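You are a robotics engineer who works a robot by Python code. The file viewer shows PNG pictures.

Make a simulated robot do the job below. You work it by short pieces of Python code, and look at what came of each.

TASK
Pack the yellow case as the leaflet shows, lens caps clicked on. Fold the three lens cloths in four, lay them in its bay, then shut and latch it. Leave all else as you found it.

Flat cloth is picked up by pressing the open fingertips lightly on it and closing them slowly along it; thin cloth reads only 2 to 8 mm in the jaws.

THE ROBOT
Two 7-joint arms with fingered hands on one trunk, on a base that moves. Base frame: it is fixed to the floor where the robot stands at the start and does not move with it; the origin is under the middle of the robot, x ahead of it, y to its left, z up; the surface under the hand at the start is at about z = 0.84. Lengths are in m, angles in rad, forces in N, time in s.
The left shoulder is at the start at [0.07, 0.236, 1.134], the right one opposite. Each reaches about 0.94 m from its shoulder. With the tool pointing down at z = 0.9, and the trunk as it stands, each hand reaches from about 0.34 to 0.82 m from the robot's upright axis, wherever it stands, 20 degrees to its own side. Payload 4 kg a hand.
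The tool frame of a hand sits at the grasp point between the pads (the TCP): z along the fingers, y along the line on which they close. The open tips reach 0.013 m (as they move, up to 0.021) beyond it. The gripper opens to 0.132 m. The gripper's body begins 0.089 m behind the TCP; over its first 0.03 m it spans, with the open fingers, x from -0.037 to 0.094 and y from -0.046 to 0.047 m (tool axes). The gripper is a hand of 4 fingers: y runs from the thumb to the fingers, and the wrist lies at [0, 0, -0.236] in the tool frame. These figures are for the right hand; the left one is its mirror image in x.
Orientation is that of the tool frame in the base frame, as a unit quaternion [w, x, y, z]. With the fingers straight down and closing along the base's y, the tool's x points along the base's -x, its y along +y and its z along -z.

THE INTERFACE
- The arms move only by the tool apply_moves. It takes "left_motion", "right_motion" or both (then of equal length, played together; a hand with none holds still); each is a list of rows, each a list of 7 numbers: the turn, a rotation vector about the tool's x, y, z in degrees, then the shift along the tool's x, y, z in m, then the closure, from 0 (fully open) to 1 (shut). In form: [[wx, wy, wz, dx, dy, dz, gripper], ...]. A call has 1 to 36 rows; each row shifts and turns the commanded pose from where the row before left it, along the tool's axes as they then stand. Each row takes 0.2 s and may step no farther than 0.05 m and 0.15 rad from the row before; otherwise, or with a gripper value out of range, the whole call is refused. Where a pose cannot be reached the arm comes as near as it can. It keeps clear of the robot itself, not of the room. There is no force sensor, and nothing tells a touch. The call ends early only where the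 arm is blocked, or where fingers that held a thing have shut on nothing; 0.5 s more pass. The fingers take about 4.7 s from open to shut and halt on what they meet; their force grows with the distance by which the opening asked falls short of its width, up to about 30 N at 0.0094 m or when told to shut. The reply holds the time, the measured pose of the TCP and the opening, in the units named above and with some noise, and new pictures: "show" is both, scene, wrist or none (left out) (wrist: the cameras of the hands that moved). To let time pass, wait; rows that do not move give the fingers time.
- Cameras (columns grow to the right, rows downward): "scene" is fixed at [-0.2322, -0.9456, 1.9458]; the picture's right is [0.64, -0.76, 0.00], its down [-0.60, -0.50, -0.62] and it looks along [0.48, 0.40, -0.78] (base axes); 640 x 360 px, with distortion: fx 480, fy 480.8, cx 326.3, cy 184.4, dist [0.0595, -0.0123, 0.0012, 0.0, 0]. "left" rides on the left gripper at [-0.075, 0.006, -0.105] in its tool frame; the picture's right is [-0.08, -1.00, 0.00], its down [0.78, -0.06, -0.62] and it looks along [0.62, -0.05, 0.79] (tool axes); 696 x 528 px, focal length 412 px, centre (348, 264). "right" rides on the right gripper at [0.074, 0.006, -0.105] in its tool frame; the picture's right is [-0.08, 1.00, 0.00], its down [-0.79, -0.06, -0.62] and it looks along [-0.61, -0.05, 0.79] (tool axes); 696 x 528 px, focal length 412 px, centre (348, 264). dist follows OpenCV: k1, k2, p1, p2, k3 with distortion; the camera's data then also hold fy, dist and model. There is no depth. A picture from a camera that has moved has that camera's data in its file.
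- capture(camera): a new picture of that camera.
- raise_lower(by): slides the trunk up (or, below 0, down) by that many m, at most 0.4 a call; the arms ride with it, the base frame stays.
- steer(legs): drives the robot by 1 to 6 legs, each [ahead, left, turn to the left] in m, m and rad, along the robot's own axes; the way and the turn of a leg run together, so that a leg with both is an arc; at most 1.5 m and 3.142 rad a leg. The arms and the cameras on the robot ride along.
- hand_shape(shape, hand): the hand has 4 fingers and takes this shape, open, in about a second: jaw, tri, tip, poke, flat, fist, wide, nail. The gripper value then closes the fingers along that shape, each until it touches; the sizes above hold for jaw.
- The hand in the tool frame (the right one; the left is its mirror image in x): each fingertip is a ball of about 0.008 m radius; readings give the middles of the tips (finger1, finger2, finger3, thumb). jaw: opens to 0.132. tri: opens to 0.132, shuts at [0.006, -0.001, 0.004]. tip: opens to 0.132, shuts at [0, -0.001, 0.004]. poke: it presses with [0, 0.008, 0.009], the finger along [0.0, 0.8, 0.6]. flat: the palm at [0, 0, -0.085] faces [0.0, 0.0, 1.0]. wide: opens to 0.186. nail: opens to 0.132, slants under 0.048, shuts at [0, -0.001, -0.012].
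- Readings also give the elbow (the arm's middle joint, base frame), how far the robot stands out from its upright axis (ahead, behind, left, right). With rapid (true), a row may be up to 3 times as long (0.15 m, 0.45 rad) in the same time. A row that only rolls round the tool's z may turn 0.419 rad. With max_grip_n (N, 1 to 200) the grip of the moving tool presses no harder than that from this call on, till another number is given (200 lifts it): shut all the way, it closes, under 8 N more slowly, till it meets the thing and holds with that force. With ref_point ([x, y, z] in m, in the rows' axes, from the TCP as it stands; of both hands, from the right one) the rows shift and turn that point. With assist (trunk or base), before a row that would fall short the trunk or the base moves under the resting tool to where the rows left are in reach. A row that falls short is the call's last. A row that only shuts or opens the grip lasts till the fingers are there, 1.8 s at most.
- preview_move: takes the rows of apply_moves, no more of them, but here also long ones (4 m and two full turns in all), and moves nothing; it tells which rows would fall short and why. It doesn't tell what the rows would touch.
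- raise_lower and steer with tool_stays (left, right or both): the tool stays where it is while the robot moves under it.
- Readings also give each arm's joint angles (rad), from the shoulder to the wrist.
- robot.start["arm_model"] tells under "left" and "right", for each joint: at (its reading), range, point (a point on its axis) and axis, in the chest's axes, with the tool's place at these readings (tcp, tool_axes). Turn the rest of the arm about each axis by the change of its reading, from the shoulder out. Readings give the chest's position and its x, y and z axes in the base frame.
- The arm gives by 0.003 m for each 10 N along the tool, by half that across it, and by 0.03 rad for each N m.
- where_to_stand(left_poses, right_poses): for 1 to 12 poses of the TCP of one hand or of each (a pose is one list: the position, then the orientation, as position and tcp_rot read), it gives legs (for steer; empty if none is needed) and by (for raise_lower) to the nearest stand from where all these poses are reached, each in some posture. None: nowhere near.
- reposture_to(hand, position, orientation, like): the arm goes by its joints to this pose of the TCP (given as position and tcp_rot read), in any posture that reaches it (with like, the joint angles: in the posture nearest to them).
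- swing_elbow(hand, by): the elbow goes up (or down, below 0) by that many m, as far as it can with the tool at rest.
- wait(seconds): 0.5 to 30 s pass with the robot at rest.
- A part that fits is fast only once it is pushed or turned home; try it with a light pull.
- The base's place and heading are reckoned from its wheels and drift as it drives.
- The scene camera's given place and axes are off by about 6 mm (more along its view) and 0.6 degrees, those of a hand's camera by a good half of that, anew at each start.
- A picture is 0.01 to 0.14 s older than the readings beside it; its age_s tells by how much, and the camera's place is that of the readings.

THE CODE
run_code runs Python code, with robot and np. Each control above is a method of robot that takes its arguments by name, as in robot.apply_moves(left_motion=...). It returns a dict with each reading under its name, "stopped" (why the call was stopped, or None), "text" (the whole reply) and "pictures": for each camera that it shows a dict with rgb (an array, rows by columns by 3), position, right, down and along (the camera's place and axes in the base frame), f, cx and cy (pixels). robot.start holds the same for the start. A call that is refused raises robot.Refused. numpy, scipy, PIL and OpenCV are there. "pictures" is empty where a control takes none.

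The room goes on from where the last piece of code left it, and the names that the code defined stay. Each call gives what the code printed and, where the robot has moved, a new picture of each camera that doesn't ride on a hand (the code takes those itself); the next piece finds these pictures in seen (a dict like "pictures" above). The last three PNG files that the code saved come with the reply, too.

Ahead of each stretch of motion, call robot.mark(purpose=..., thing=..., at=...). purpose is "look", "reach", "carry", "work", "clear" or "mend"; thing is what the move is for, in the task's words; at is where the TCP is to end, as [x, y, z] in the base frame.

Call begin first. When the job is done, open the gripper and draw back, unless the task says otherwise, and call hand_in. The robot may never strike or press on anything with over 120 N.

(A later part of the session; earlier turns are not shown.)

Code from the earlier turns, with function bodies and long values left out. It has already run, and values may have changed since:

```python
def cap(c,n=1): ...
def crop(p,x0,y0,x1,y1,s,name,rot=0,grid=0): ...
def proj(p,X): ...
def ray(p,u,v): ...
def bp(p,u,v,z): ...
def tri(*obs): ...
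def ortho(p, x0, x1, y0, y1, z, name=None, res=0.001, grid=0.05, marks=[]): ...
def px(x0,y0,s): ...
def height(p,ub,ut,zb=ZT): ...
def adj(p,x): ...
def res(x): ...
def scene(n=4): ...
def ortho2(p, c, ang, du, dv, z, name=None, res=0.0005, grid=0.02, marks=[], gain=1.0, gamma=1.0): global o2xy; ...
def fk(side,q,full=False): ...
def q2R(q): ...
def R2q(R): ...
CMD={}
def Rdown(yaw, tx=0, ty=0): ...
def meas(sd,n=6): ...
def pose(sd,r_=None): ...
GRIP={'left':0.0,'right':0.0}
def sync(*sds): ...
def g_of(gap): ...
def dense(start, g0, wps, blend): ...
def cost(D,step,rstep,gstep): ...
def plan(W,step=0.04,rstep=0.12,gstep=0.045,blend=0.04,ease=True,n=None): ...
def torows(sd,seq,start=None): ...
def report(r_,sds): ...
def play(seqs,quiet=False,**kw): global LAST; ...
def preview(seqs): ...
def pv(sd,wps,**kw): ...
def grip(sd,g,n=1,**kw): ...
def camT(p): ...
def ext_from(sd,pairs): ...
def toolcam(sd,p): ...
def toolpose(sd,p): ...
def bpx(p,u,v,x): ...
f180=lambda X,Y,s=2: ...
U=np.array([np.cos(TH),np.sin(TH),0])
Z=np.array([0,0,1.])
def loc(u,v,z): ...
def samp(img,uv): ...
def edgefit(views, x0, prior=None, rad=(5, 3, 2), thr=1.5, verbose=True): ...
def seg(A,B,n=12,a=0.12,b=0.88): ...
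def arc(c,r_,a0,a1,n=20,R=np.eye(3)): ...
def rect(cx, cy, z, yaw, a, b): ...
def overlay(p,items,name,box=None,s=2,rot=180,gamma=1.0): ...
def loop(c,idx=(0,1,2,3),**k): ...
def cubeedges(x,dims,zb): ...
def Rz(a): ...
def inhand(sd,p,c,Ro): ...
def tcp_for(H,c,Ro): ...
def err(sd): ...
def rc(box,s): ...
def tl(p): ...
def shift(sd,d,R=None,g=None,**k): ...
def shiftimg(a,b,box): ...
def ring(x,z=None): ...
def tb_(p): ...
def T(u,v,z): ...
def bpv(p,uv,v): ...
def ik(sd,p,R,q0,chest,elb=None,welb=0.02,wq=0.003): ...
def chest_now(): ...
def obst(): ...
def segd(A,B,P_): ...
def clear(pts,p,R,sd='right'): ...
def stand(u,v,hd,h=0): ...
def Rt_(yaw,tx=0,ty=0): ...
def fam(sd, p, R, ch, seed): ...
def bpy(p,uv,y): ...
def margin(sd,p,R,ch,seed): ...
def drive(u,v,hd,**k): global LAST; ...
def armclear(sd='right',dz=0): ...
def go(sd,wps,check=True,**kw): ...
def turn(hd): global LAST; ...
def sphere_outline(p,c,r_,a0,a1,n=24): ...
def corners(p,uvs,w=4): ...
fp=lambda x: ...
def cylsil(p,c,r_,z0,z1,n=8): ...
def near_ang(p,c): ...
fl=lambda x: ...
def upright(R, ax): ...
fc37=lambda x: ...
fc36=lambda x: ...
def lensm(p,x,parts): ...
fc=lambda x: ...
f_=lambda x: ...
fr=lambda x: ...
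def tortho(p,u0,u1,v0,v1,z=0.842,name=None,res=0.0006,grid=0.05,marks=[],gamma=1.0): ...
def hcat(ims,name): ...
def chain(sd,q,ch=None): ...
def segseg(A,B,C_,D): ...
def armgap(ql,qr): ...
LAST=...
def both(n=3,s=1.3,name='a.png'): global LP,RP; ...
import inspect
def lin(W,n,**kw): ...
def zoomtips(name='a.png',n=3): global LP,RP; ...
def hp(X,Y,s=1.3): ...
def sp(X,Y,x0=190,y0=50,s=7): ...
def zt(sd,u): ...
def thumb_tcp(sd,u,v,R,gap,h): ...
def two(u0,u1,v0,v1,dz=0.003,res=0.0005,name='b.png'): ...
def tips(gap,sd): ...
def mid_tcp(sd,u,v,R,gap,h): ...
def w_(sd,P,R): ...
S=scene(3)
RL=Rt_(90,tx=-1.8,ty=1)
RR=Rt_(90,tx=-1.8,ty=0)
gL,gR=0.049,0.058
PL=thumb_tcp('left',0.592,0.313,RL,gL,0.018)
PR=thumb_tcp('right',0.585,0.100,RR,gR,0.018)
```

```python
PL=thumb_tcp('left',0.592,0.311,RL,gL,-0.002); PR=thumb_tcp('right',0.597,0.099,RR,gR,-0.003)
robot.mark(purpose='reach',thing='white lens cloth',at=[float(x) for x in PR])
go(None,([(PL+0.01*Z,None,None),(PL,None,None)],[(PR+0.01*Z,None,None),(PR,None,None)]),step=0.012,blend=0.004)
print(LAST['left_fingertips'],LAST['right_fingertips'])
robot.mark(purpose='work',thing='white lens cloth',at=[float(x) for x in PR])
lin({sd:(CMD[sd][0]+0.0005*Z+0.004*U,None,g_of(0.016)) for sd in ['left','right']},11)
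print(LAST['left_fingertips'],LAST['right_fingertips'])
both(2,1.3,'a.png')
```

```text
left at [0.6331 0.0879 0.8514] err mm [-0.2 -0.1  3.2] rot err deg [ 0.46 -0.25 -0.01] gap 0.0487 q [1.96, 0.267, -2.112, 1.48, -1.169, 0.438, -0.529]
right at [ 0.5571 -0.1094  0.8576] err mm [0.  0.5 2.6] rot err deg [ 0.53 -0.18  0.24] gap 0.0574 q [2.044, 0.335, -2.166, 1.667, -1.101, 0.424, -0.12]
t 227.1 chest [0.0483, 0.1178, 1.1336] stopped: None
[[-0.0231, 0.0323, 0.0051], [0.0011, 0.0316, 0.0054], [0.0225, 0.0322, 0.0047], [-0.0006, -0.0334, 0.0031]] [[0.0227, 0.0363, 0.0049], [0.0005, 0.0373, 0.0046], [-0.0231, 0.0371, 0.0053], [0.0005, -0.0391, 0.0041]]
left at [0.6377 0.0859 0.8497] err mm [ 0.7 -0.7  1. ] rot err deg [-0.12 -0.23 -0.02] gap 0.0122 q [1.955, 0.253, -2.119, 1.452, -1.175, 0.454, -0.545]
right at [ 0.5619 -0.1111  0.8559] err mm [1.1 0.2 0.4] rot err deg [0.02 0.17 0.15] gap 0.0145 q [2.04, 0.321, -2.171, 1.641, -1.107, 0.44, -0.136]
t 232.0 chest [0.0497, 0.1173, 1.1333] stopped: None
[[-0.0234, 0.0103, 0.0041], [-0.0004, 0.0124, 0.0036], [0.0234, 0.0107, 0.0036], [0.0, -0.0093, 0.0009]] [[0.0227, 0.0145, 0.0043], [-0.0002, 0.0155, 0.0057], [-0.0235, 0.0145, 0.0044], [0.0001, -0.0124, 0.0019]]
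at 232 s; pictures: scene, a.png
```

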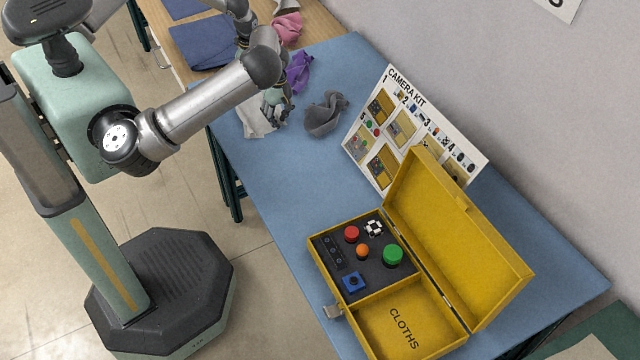

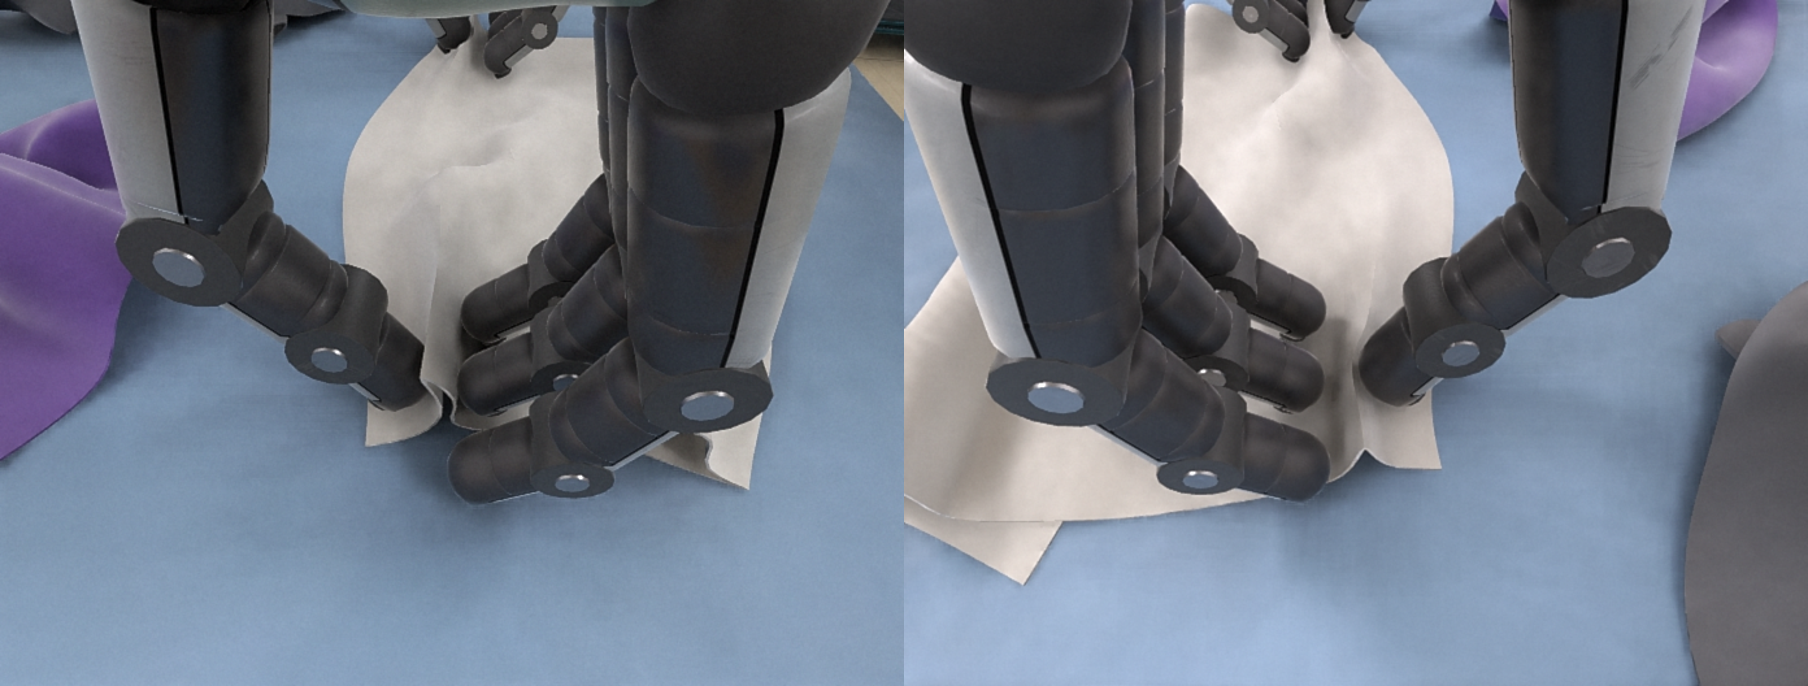

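```python
gR=0.062
R1=Rt_(90,tx=-8); RR=Rt_(90,tx=-0.6)
seq=[]
for k in range(1,12):
    g=0.016+(gR-0.016)*min(1,k/9)
    R=Rt_(90,tx=np.interp(k,[0,2,8,11],[-1.8,-8,-6,-0.6]))
    seq.append((thumb_tcp('right',0.579,0.099,R,g,-0.001 if k<10 else -0.004),R,float(g_of(g))))
robot.mark(purpose='mend',thing='white lens cloth',at=[float(x) for x in seq[-1][0]])
play({'right':seq})
print(LAST['right_fingertips'])
both(2,1.3,'a.png')
```

```text
right at [ 0.5392 -0.1018  0.8571] err mm [0.8 0.8 4.2] rot err deg [ 0.16 -0.17  0.15] gap 0.06 q [2.049, 0.361, -2.136, 1.758, -1.11, 0.374, -0.061]
t 234.9 chest [0.0485, 0.1176, 1.1335] stopped: None
[[0.0224, 0.0352, 0.0047], [0.0001, 0.0357, 0.0055], [-0.0231, 0.0354, 0.0053], [0.0004, -0.0409, 0.0034]]
at 236 s; pictures: scene, a.png
```

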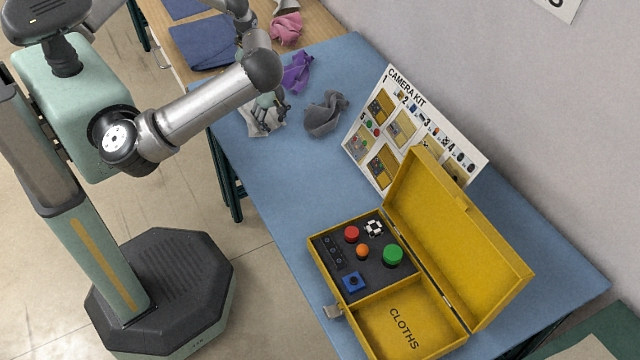

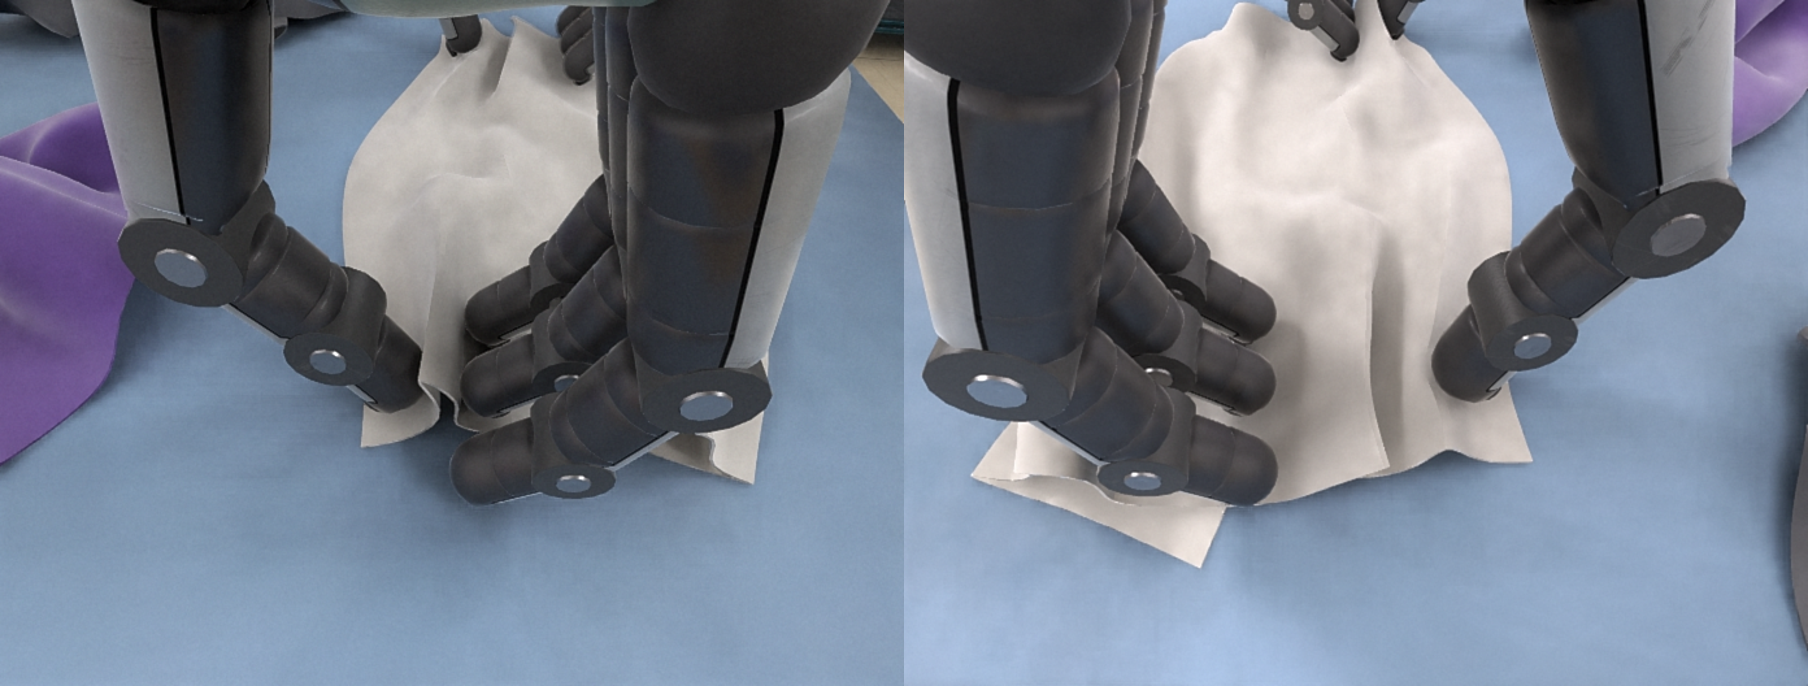

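```python
r_=robot.capture(camera='right')
print(r_['text'][:900]); print(GRIP)
zoomtips()
```

```text
taken
{'left': 0.8787878787878788, 'right': 0.5303030303030303}
at 236 s; pictures: a.png
```

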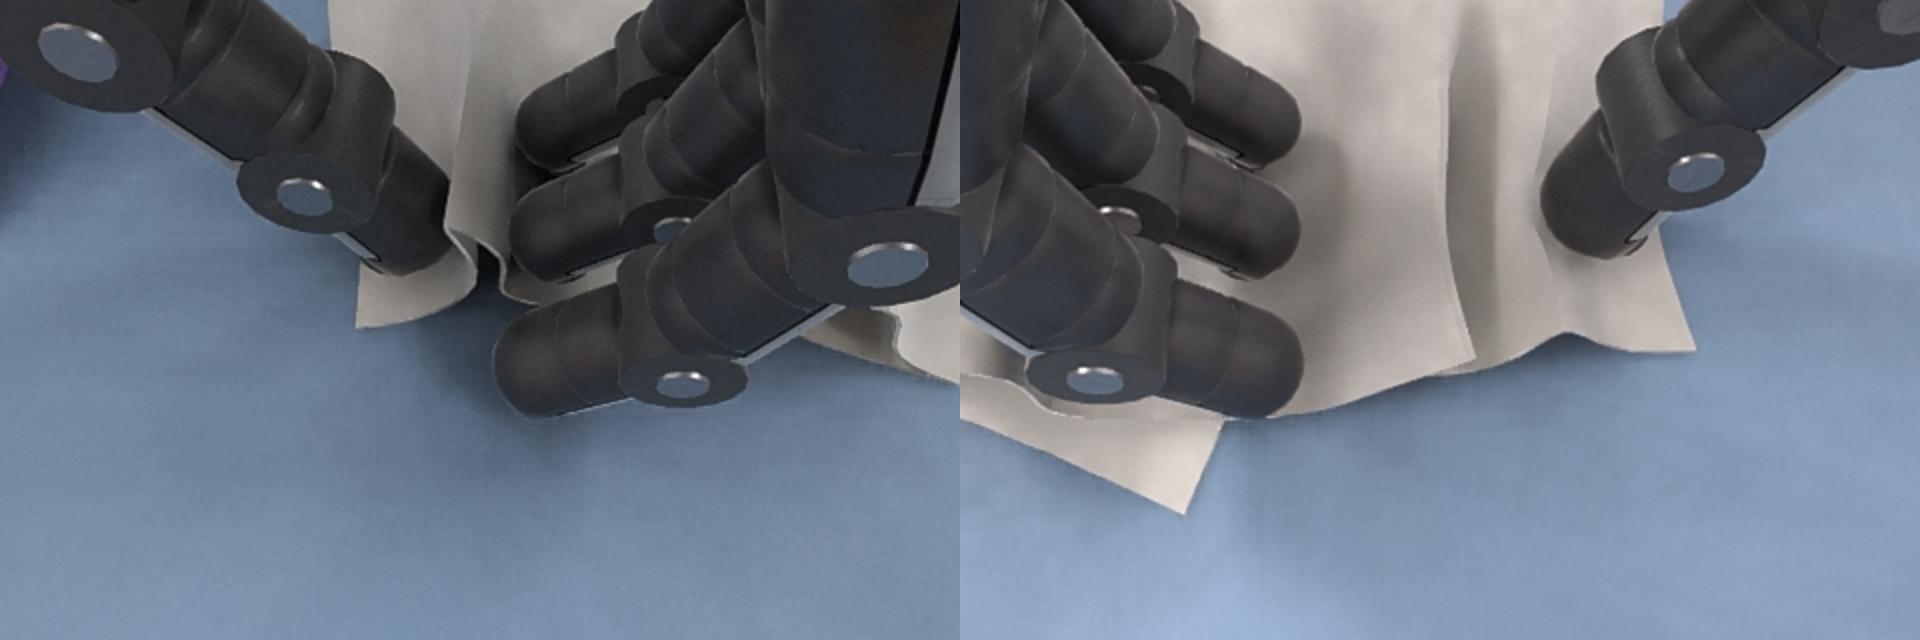

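```python
GRIP['right']=g_of(0.040)
robot.mark(purpose='work',thing='white lens cloth',at=[float(x) for x in CMD['right'][0]])
seqs={}
N=11
for sd,dz,g0 in [('left',-0.003,GRIP['left']),('right',-0.0005,GRIP['right'])]:
    p0,R0=CMD[sd]
    seqs[sd]=[]
    for k in range(1,N+1):
        if sd=='left':
            g=g0 if k<=7 else g0+(1-g0)*(k-7)/4
            z=dz*min(1,k/7)
        else:
            g=g0+(1-g0)*k/N; z=dz*k/N
        seqs[sd].append((p0+z*Z+0.002*U*k/N,R0,float(min(g,1))))
play(seqs,max_grip_n=12)
print(LAST['left_fingertips'],LAST['right_fingertips'])
zoomtips()
```

```text
left at [0.6394 0.0855 0.8491] err mm [ 0.5 -0.3  3.4] rot err deg [ 0.07 -0.1  -0.01] gap 0.007 q [1.951, 0.25, -2.121, 1.44, -1.171, 0.454, -0.55]
right at [ 0.5408 -0.1029  0.8561] err mm [0.6 0.5 3.7] rot err deg [ 0.25 -0.1   0.15] gap 0.0067 q [2.046, 0.36, -2.138, 1.751, -1.11, 0.374, -0.066]
t 238.9 chest [0.0486, 0.1176, 1.1334] stopped: None
[[-0.023, 0.0056, 0.0026], [0.0008, 0.0105, 0.0038], [0.0236, 0.0059, 0.0033], [-0.0002, -0.0061, 0.0012]] [[0.0232, 0.0037, 0.0025], [-0.0001, 0.0093, 0.0036], [-0.0226, 0.0029, 0.0036], [0.0003, -0.0091, 0.001]]
at 239 s; pictures: scene, a.png
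```

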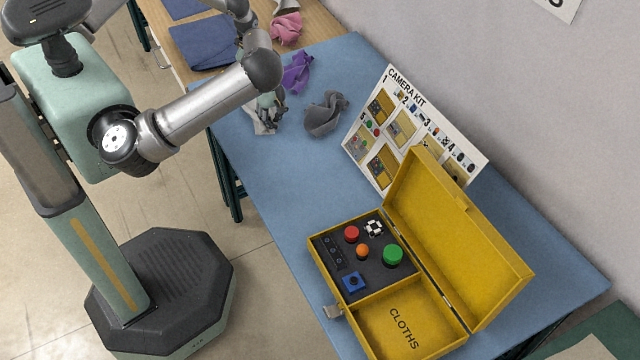

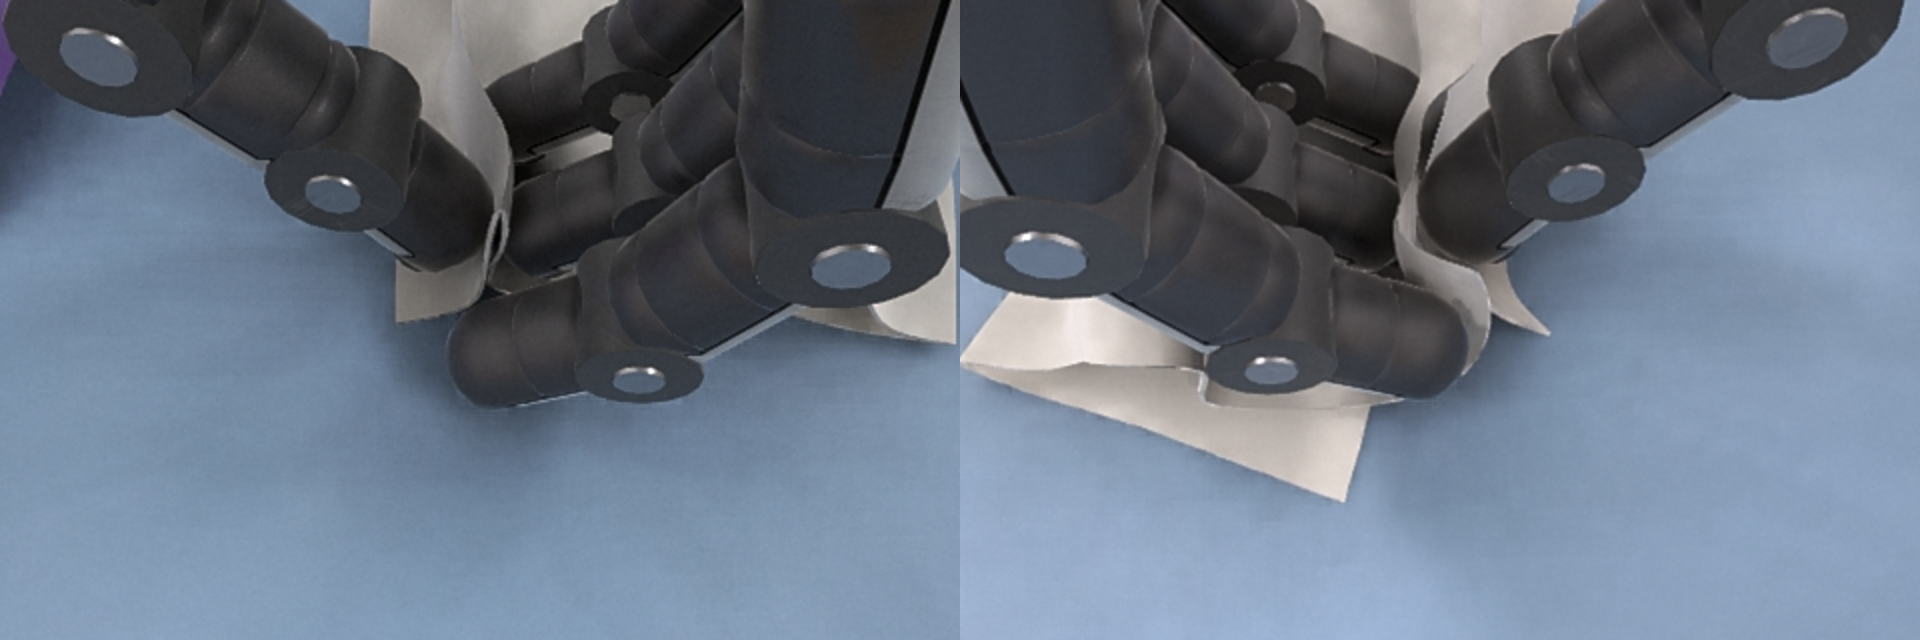

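```python
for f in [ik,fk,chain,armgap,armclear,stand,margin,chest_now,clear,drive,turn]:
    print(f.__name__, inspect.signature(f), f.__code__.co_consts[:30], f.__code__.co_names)
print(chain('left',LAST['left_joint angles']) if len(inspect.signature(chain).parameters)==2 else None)
print(stand(0,0,0))
print(margin('left',CMD['left'][0],CMD['left'][1],chest_now(),LAST['left_joint angles']))
```

```text
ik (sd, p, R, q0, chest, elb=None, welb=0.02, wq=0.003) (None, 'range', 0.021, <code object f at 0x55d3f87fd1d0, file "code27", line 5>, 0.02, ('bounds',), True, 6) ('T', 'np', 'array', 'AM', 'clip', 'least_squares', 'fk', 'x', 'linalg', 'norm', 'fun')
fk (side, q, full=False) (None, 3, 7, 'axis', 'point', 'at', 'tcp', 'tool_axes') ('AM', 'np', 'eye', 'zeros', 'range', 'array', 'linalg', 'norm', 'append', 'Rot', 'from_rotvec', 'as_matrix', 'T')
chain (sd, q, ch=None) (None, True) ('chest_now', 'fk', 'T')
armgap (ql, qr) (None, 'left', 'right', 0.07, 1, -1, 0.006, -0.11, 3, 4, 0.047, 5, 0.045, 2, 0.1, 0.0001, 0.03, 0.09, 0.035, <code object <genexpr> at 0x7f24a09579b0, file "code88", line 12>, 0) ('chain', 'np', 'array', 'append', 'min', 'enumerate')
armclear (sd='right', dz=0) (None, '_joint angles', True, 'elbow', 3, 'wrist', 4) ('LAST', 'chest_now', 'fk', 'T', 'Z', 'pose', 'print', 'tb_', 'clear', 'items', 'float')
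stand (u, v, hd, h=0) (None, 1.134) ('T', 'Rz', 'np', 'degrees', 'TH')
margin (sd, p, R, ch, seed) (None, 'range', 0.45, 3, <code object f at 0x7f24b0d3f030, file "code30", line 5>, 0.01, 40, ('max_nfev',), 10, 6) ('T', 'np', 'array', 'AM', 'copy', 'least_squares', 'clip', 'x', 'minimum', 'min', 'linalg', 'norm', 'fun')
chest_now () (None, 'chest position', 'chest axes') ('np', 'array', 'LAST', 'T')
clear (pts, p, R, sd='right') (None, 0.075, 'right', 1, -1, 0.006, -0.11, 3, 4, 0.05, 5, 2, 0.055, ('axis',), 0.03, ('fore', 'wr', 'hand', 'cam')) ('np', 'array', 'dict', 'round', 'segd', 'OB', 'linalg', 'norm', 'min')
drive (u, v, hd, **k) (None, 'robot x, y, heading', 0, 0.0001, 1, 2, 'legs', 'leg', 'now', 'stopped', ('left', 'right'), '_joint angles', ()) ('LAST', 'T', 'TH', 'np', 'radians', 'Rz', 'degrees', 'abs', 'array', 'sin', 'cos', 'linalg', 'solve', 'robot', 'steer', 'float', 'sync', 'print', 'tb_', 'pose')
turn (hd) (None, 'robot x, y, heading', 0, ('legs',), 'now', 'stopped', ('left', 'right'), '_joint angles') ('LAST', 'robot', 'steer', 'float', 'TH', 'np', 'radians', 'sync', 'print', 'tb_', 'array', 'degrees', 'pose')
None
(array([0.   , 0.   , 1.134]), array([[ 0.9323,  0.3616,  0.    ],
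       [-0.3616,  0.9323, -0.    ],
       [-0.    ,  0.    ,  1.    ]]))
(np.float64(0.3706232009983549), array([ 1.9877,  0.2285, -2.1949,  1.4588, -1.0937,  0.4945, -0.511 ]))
at 239 s; pictures: none, as the robot has not moved
```

```python
def pair(uc,vc,h,phi,sep,tx=0,ty=0):
    a=np.radians(phi); e=np.array([-np.sin(a),np.cos(a)])*sep/2
    return ((T(uc+e[0],vc+e[1],zt('left',uc+e[0])+h),Rt_(90+phi,tx=tx,ty=ty)),(T(uc-e[0],vc-e[1],zt('right',uc-e[0])+h),Rt_(90+phi,tx=tx,ty=-ty)))
def pv2(Lw,Rw):
    s_=plan({'left':Lw,'right':Rw},step=0.08,rstep=0.3)
    return preview(s_)
for phi,sep in [(0,0.13),(0,0.11),(0,0.095),(0,0.08),(55,0.21),(55,0.11),(-35,0.21),(-35,0.11),(90,0.21),(90,0.11),(-80,0.21),(-80,0.11)]:
    (pl,Rl),(pr,Rr)=pair(0.5,0.17,0.06,phi,sep)
    (pl0,Rl0),(pr0,Rr0)=pair(0.52,0.19,0.1,phi/2,0.21)
    (pl1,Rl1),(pr1,Rr1)=pair(0.5,0.17,0.1,phi,0.21)
    t=pv2([(pl0,Rl0,None),(pl1,Rl1,None),(pl,Rl,None)],[(pr0,Rr0,None),(pr1,Rr1,None),(pr,Rr,None)])
    print(phi,sep,str(t)[:420].replace('\n',' | '))
```

```text
0 0.13 every row is in reach | left fingertips at the last pose, as now bent (base frame): [[0.554, 0.061, 0.894], [0.541, 0.042, 0.894], [0.537, 0.019, 0.894], [0.557, 0.036, 0.896]] | right fingertips at the last pose, as now bent (base frame): [[0.495, -0.103, 0.902], [0.497, -0.079, 0.9], [0.51, -0.06, 0.901], [0.513, -0.086, 0.903]]
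0 0.11 every row is in reach | left fingertips at the last pose, as now bent (base frame): [[0.551, 0.052, 0.894], [0.538, 0.032, 0.894], [0.534, 0.009, 0.894], [0.553, 0.026, 0.896]] | right fingertips at the last pose, as now bent (base frame): [[0.498, -0.094, 0.902], [0.5, -0.07, 0.9], [0.513, -0.05, 0.901], [0.517, -0.076, 0.903]]
0 0.095 every row is in reach | left fingertips at the last pose, as now bent (base frame): [[0.548, 0.045, 0.894], [0.535, 0.025, 0.894], [0.531, 0.002, 0.894], [0.551, 0.019, 0.896]] | right fingertips at the last pose, as now bent (base frame): [[0.501, -0.087, 0.902], [0.503, -0.063, 0.9], [0.516, -0.043, 0.901], [0.52, -0.069, 0.903]]
0 0.08 left hand would fall short: row 4 (row 4: the arm would meet the other arm; short by 0.01 m and 0.0 rad; another posture of the arm reaches the last pose; with assist the robot looks for a place from which the rows are in reach) | left fingertips at the last pose, as now bent (base frame): [[0.545, 0.038, 0.894], [0.532, 0.018, 0.894], [0.529, -0.005, 0.894], [0.548, 0.012, 0.896]] | right fingertips at the last pose, as
55 0.21 every row is in reach | left fingertips at the last pose, as now bent (base frame): [[0.452, 0.08, 0.893], [0.46, 0.058, 0.893], [0.477, 0.042, 0.893], [0.475, 0.068, 0.895]] | right fingertips at the last pose, as now bent (base frame): [[0.598, -0.129, 0.904], [0.579, -0.114, 0.902], [0.571, -0.092, 0.903], [0.594, -0.104, 0.905]]
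55 0.11 left hand would fall short: row 6 (row 6: the arm would meet the other arm; short by 0.007 m and 0.0 rad; another posture of the arm reaches the last pose; with assist the robot looks for a place from which the rows are in reach) | left fingertips at the last pose, as now bent (base frame): [[0.48, 0.039, 0.893], [0.488, 0.017, 0.893], [0.505, 0.001, 0.893], [0.502, 0.026, 0.895]] | right fingertips at the last pose, as 
-35 0.21 every row is in reach | left fingertips at the last pose, as now bent (base frame): [[0.631, 0.053, 0.895], [0.609, 0.045, 0.895], [0.593, 0.028, 0.895], [0.618, 0.031, 0.897]] | right fingertips at the last pose, as now bent (base frame): [[0.421, -0.091, 0.901], [0.436, -0.073, 0.899], [0.458, -0.064, 0.9], [0.446, -0.088, 0.902]]
-35 0.11 every row is in reach | left fingertips at the last pose, as now bent (base frame): [[0.589, 0.026, 0.895], [0.568, 0.017, 0.895], [0.551, 0.0, 0.895], [0.577, 0.003, 0.897]] | right fingertips at the last pose, as now bent (base frame): [[0.462, -0.064, 0.902], [0.478, -0.045, 0.9], [0.5, -0.036, 0.901], [0.488, -0.06, 0.903]]
90 0.21 every row is in reach | left fingertips at the last pose, as now bent (base frame): [[0.406, 0.018, 0.892], [0.426, 0.005, 0.892], [0.449, 0.001, 0.892], [0.432, 0.021, 0.894]] | right fingertips at the last pose, as now bent (base frame): [[0.647, -0.07, 0.904], [0.623, -0.068, 0.902], [0.603, -0.055, 0.903], [0.63, -0.051, 0.905]]
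90 0.11 left hand would fall short: row 7 (row 7: the arm would meet the other arm; short by 0.008 m and 0.0 rad; another posture of the arm reaches the last pose; with assist the robot looks for a place from which the rows are in reach) | left fingertips at the last pose, as now bent (base frame): [[0.453, 0.0, 0.893], [0.473, -0.013, 0.893], [0.496, -0.017, 0.893], [0.479, 0.003, 0.895]] | right fingertips at the last pose, as
-80 0.21 every row is in reach | left fingertips at the last pose, as now bent (base frame): [[0.655, -0.042, 0.896], [0.633, -0.032, 0.896], [0.61, -0.033, 0.896], [0.63, -0.049, 0.898]] | right fingertips at the last pose, as now bent (base frame): [[0.403, 0.005, 0.9], [0.427, 0.007, 0.898], [0.449, -0.002, 0.899], [0.424, -0.01, 0.901]]
-80 0.11 left hand would fall short: row 7 (row 7: the arm would meet the other arm; short by 0.022 m and 0.0 rad; another posture of the arm reaches the last pose; with assist the robot looks for a place from which the rows are in reach) | left fingertips at the last pose, as now bent (base frame): [[0.606, -0.032, 0.895], [0.584, -0.023, 0.895], [0.561, -0.023, 0.895], [0.581, -0.039, 0.897]] | right fingertips at the last pose
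at 239 s; pictures: scene
```

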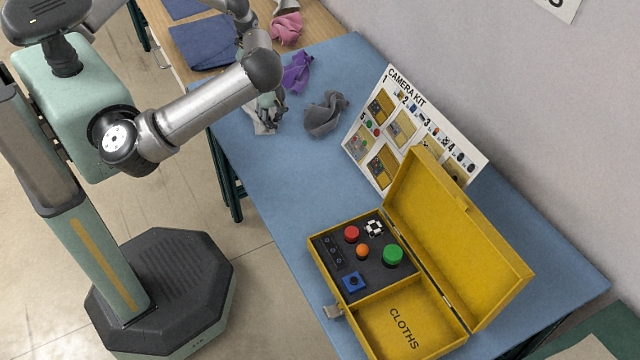

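```python
Rl=Rt_(90)
PL=T(0.535,0.311,0.945); PR=T(0.530,0.099,0.951)
robot.mark(purpose='work',thing='white lens cloth',at=[float(x) for x in PR])
go(None,([(CMD['left'][0]+0.03*Z-0.002*U,None,None),(PL,Rl,None)],[(CMD['right'][0]+0.03*Z,None,None),(PR,Rl,None)]),step=0.018)
print(LAST['left_fingertips'],LAST['right_fingertips'])
both(2,1.3,'a.png')
S=scene(3); crop(S,190,50,340,170,7,'s.png')
```

```text
left at [0.6121 0.0963 0.9453] err mm [ 0.8 -0.2  0.3] rot err deg [-0.19 -0.13 -0.01] gap 0.002 q [2.178, 0.3, -2.1, 1.607, -1.223, 0.564, -0.475]
right at [ 0.5308 -0.0988  0.9517] err mm [0.9 0.6 0.7] rot err deg [-0.13  0.19 -0.01] gap 0.0049 q [2.225, 0.375, -2.068, 1.777, -1.222, 0.541, -0.073]
t 241.2 chest [0.0496, 0.1173, 1.1328] stopped: None
[[-0.0228, 0.0024, 0.0027], [0.0002, 0.012, 0.0056], [0.0233, 0.0043, 0.0031], [-0.0011, -0.0033, 0.0009]] [[0.0233, 0.0021, 0.0017], [0.0001, 0.0087, 0.0051], [-0.0224, 0.0028, 0.0027], [0.0003, -0.0091, 0.001]]
at 242 s; pictures: scene, a.png, s.png
```

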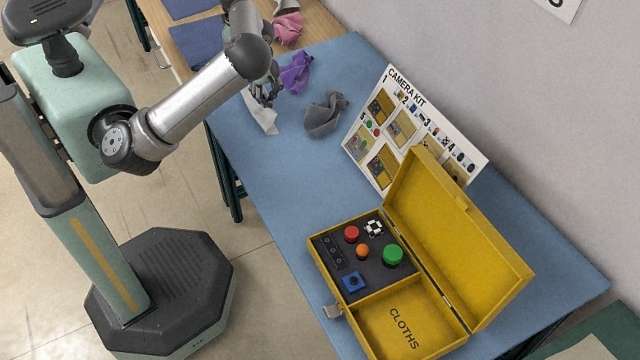

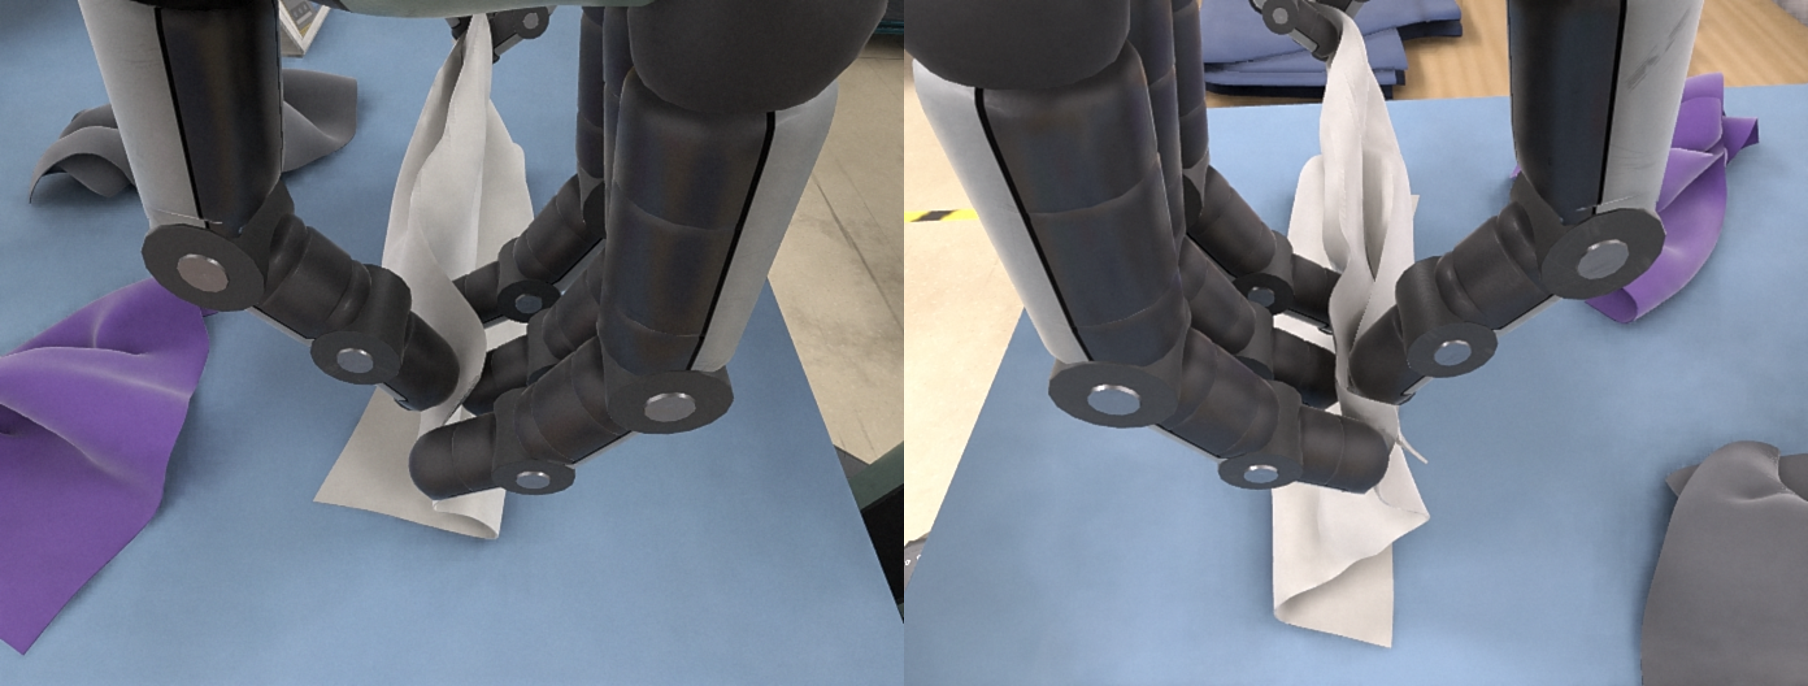

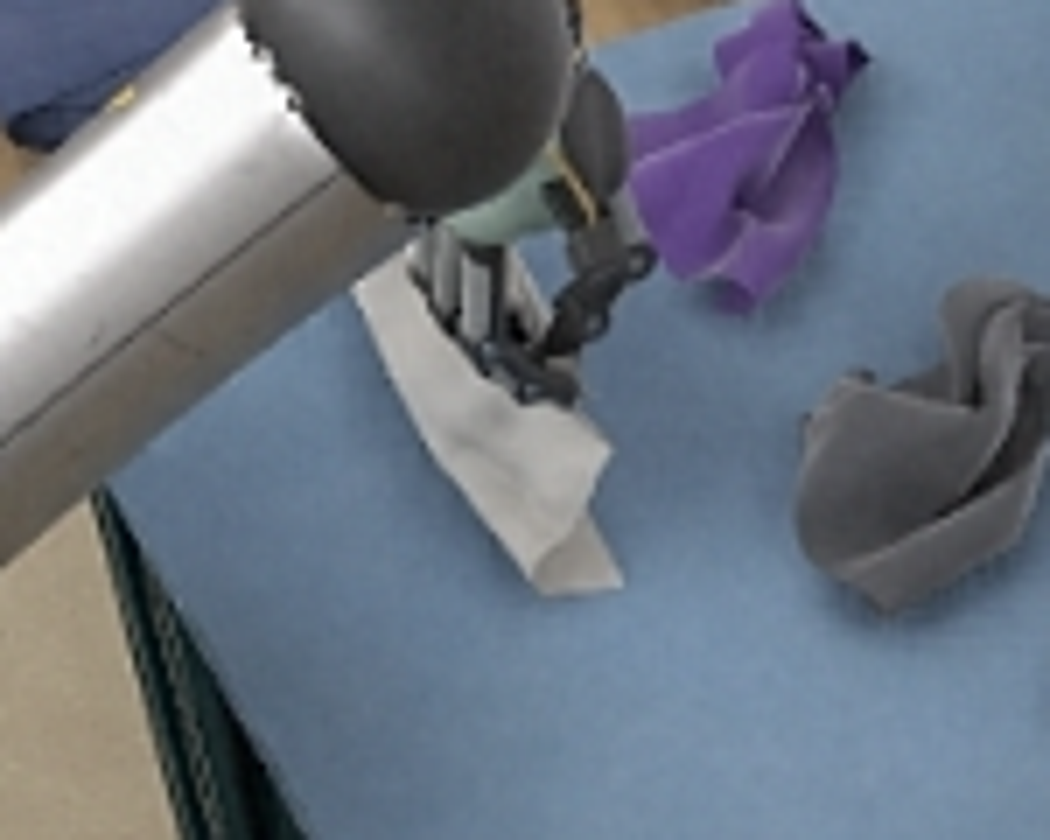

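```python
def pairw(lst,sep=0.212,dh=(0,0)):
    Lw=[];Rw=[]
    for it in lst:
        uc,vc,h,phi=it[:4]; tx=it[4] if len(it)>4 else 0
        (pl,Rl_),(pr,Rr_)=pair(uc,vc,h,phi,sep,tx)
        Lw.append((pl+dh[0]*Z,Rl_,None)); Rw.append((pr+dh[1]*Z,Rr_,None))
    return Lw,Rw
path=[(0.52,0.20,0.20,0),(0.51,0.15,0.245,30),(0.505,0.07,0.245,60),(0.503,-0.01,0.24,90)]
lay=[(0.503,-0.03,0.19,90),(0.503,-0.19,0.05,90),(0.503,-0.235,0.04,90),(0.503,-0.13,0.02,90)]
Lw,Rw=pairw(path+lay)
print(str(pv2(Lw,Rw))[:500])
ch=chest_now()
for (pl,Rl_,_),(pr,Rr_,_) in zip(Lw,Rw):
    a=margin('left',pl,Rl_,ch,LAST['left_joint angles']); b=margin('right',pr,Rr_,ch,LAST['right_joint angles'])
    print(np.round(a[0],2),np.round(a[1],2),np.round(b[0],2),np.round(b[1],2))
```

```text
left hand would fall short: row 7, 8, 9, 10, 11, 12, 13 (row 7: the arm would meet the robot's body; short by 0.006 m and 0.017 rad; no clear posture reaches the last pose from here; it does with the base 0.0 m ahead and -0.1 to the left; it does with the tool turned by [-0.471, -0.209, 0.0] rad about the base axes; with assist the robot looks for a place from which the rows are in reach)
left fingertips at the last pose, as now bent (base frame): [[0.301, -0.26, 0.853], [0.319, -0.277, 0.85], [
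0.32 [ 2.46  0.23 -2.24  1.61 -1.12  0.84 -0.45] 0.34 [ 2.52  0.31 -2.23  1.76 -1.11  0.82 -0.08]
0.37 [ 2.6   0.2  -2.12  1.76 -1.08  0.93  0.3 ] 0.22 [ 2.57  0.27 -2.35  1.56 -1.2   0.95 -0.86]
0.4 [ 2.57  0.02 -1.91  1.72 -1.07  0.94  1.1 ] 0.14 [ 2.53  0.29 -2.42  1.44 -1.26  0.95 -1.57]
0.08 [ 2.59 -0.32 -1.85  1.41 -1.03  1.04  1.74] 0.11 [ 2.51  0.32 -2.45  1.41 -1.29  0.94 -2.17]
0.02 [ 2.49 -0.38 -1.84  1.41 -1.    0.93  1.8 ] 0.17 [ 2.44  0.44 -2.39  1.51 -1.27  0.78 -2.13]
-0.58 [ 2.36 -0.97 -2.28  0.84 -0.36  1.12  2.28] 0.15 [ 2.2   0.87 -2.33  1.57 -1.32  0.39 -2.4 ]
-0.77 [ 2.09 -1.14 -2.65  0.46 -0.07  1.31  2.55] 0.12 [ 2.19  0.95 -2.34  1.51 -1.35  0.36 -2.52]
-0.38 [ 2.12 -0.78 -1.99  1.02 -1.02  0.73  1.77] 0.23 [ 2.12  0.79 -2.29  1.62 -1.24  0.36 -2.23]
at 242 s; pictures: scene
```

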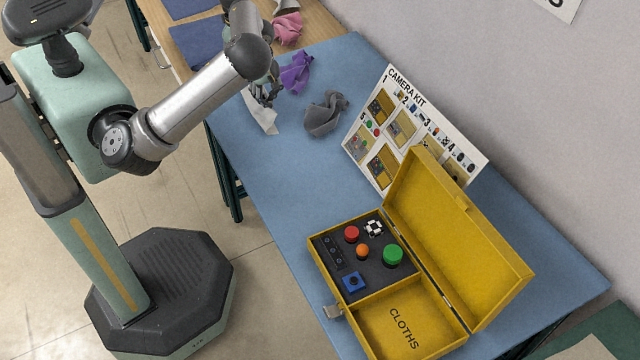

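```python
dv=0.296
path=[(0.52,0.205,0.20,0),(0.51,0.225,0.245,40),(0.503,0.27,0.24,90)]
lay=[(0.503,-0.03+dv,0.19,90),(0.503,-0.19+dv,0.05,90),(0.503,-0.235+dv,0.04,90),(0.503,-0.13+dv,0.02,90)]
Lw,Rw=pairw(path+lay)
print(str(pv2(Lw,Rw))[:300])
for (pl,Rl_,_),(pr,Rr_,_) in zip(Lw,Rw):
    a=margin('left',pl,Rl_,ch,LAST['left_joint angles']); b=margin('right',pr,Rr_,ch,LAST['right_joint angles'])
    print(np.round(a[0],2),np.round(a[1],2),np.round(b[0],2),np.round(b[1],2))
```

```text
right hand would fall short: row 7, 8 (row 7: the arm would meet the robot's body; short by 0.014 m and 0.105 rad; another posture of the arm reaches the last pose; with assist the robot looks for a place from which the rows are in reach)
left fingertips at the last pose, as now bent (base frame): [
0.32 [ 2.46  0.24 -2.25  1.62 -1.13  0.83 -0.46] 0.34 [ 2.52  0.3  -2.22  1.75 -1.11  0.82 -0.07]
0.32 [ 2.65  0.35 -2.19  1.86 -1.12  0.9   0.38] 0.23 [ 2.49  0.05 -2.34  1.34 -1.16  1.04 -0.98]
0.32 [ 2.64  0.37 -2.04  2.01 -1.11  0.88  1.45] -0.06 [ 2.38 -0.35 -2.62  0.89 -0.76  1.38 -1.57]
0.4 [ 2.54  0.38 -2.04  2.08 -1.07  0.75  1.53] 0.08 [ 2.26 -0.32 -2.46  0.88 -1.09  1.19 -1.8 ]
0.35 [ 2.12 -0.05 -1.89  1.89 -1.07  0.42  1.8 ] 0.35 [ 2.1   0.25 -2.22  1.47 -1.12  0.55 -1.81]
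0.23 [ 2.08 -0.17 -1.87  1.77 -1.09  0.42  1.81] 0.34 [ 2.09  0.36 -2.23  1.54 -1.13  0.5  -1.86]
0.4 [ 2.07  0.1  -1.96  2.01 -1.06  0.31  1.74] 0.37 [ 2.01  0.1  -2.2   1.33 -1.1   0.55 -1.76]
at 242 s; pictures: scene
```

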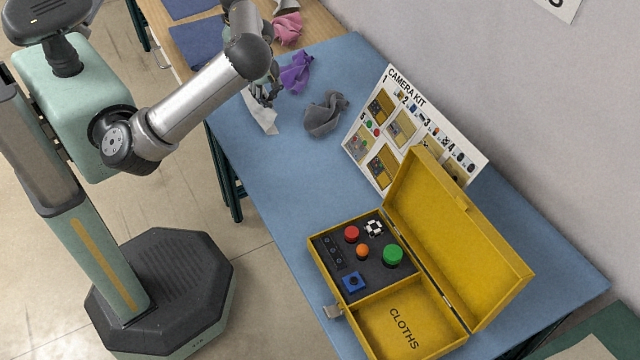

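```python
for dv in [0.21]:
    path=[(0.52,0.205,0.20,0),(0.51,0.195,0.24,40),(0.503,-0.025+dv,0.235,90)]
    lay=[(0.503,-0.035+dv,0.19,90),(0.503,-0.19+dv,0.05,90),(0.503,-0.245+dv,0.04,90),(0.503,-0.13+dv,0.02,90)]
    Lw,Rw=pairw(path+lay,dh=(0,-0.02))
    print(str(pv2(Lw,Rw))[:300])
    for (pl,Rl_,_),(pr,Rr_,_) in zip(Lw,Rw):
        a=margin('left',pl,Rl_,ch,LAST['left_joint angles']); b=margin('right',pr,Rr_,ch,LAST['right_joint angles'])
        print(np.round(a[0],2),np.round(a[1],2),np.round(b[0],2),np.round(b[1],2))
```

```text
every row is in reach
left fingertips at the last pose, as now bent (base frame): [[0.377, -0.064, 0.852], [0.395, -0.081, 0.849], [0.42, -0.081, 0.852], [0.401, -0.066, 0.854]]
right fingertips at the last pose, as now bent (base frame): [[0.618, -0.155, 0.844], [0.594, -0.154, 0.841], [0.575, -0.1
0.32 [ 2.46  0.24 -2.25  1.62 -1.13  0.83 -0.46] 0.36 [ 2.48  0.31 -2.21  1.78 -1.1   0.77 -0.05]
0.34 [ 2.62  0.3  -2.14  1.86 -1.1   0.9   0.46] 0.26 [ 2.46  0.16 -2.31  1.45 -1.16  0.94 -0.97]
0.39 [ 2.58  0.19 -1.92  1.91 -1.07  0.88  1.61] 0.19 [ 2.36 -0.09 -2.37  1.12 -1.17  1.07 -1.89]
0.41 [ 2.47  0.17 -1.9   1.95 -1.06  0.76  1.68] 0.27 [ 2.29 -0.   -2.3   1.22 -1.15  0.91 -1.83]
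0.12 [ 2.11 -0.28 -1.85  1.64 -1.1   0.48  1.81] 0.32 [ 2.09  0.46 -2.24  1.59 -1.14  0.45 -1.92]
-0.04 [ 2.09 -0.44 -1.85  1.45 -1.11  0.52  1.79] 0.3 [ 2.08  0.59 -2.25  1.62 -1.17  0.4  -2.02]
0.27 [ 2.04 -0.13 -1.89  1.81 -1.09  0.36  1.8 ] 0.36 [ 2.    0.32 -2.2   1.5  -1.11  0.43 -1.84]
at 242 s; pictures: scene
```

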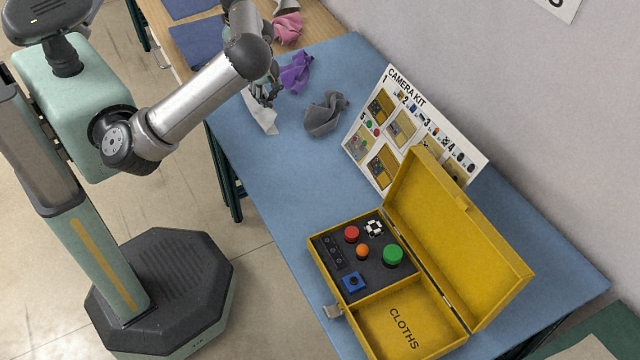

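```python
path=[(0.525,0.205,0.21,0),(0.505,0.195,0.25,40),(0.495,0.19,0.25,80)]
Lw,Rw=pairw(path,dh=(0,-0.018))
robot.mark(purpose='carry',thing='white lens cloth',at=[float(x) for x in T(0.6,-0.03,1.08)])
go(None,(Lw,Rw),step=0.03,rstep=0.11)
both(1,1.3,'a.png')
print(LAST['left_fingertips'],LAST['right_fingertips'])
if LAST['stopped'] is None:
    drive(-0.002,-0.109,8.8)
both(2,1.3,'b.png')
S=scene(3); crop(S,200,40,380,220,5,'s.png')
```

```text
left at [0.4398 0.0525 1.0859] err mm [ 0.3 -0.5  0.4] rot err deg [ 0.08 -0.14  0.01] gap 0.0017 q [2.555, 0.265, -1.862, 1.923, -1.203, 0.88, 1.358]
right at [ 0.6226 -0.0564  1.0776] err mm [1.7 0.4 0.6] rot err deg [-0.22  0.06  0.12] gap 0.0041 q [2.442, -0.072, -2.429, 1.201, -1.063, 1.115, -1.644]
t 245.6 chest [0.0494, 0.1177, 1.1331] stopped: None
[[-0.0228, 0.0024, 0.0027], [0.0002, 0.012, 0.0056], [0.0228, 0.003, 0.0034], [0.0001, -0.0036, 0.0001]] [[0.0233, 0.0021, 0.0017], [0.0001, 0.0087, 0.0051], [-0.0233, 0.0024, 0.0029], [0.0005, -0.0081, 0.0005]]
leg [-0.0361 -0.2325] 0.0005791727527031387 now [ 0.0015 -0.1079  0.    ] 8.766815845661137 None
left [ 0.3914 -0.0273  1.0861] [2.555, 0.265, -1.864, 1.923, -1.203, 0.88, 1.353]
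right [ 0.6003 -0.0636  1.078 ] [2.442, -0.07, -2.428, 1.203, -1.065, 1.114, -1.641]
at 252 s; pictures: scene, a.png, b.png, s.png
```

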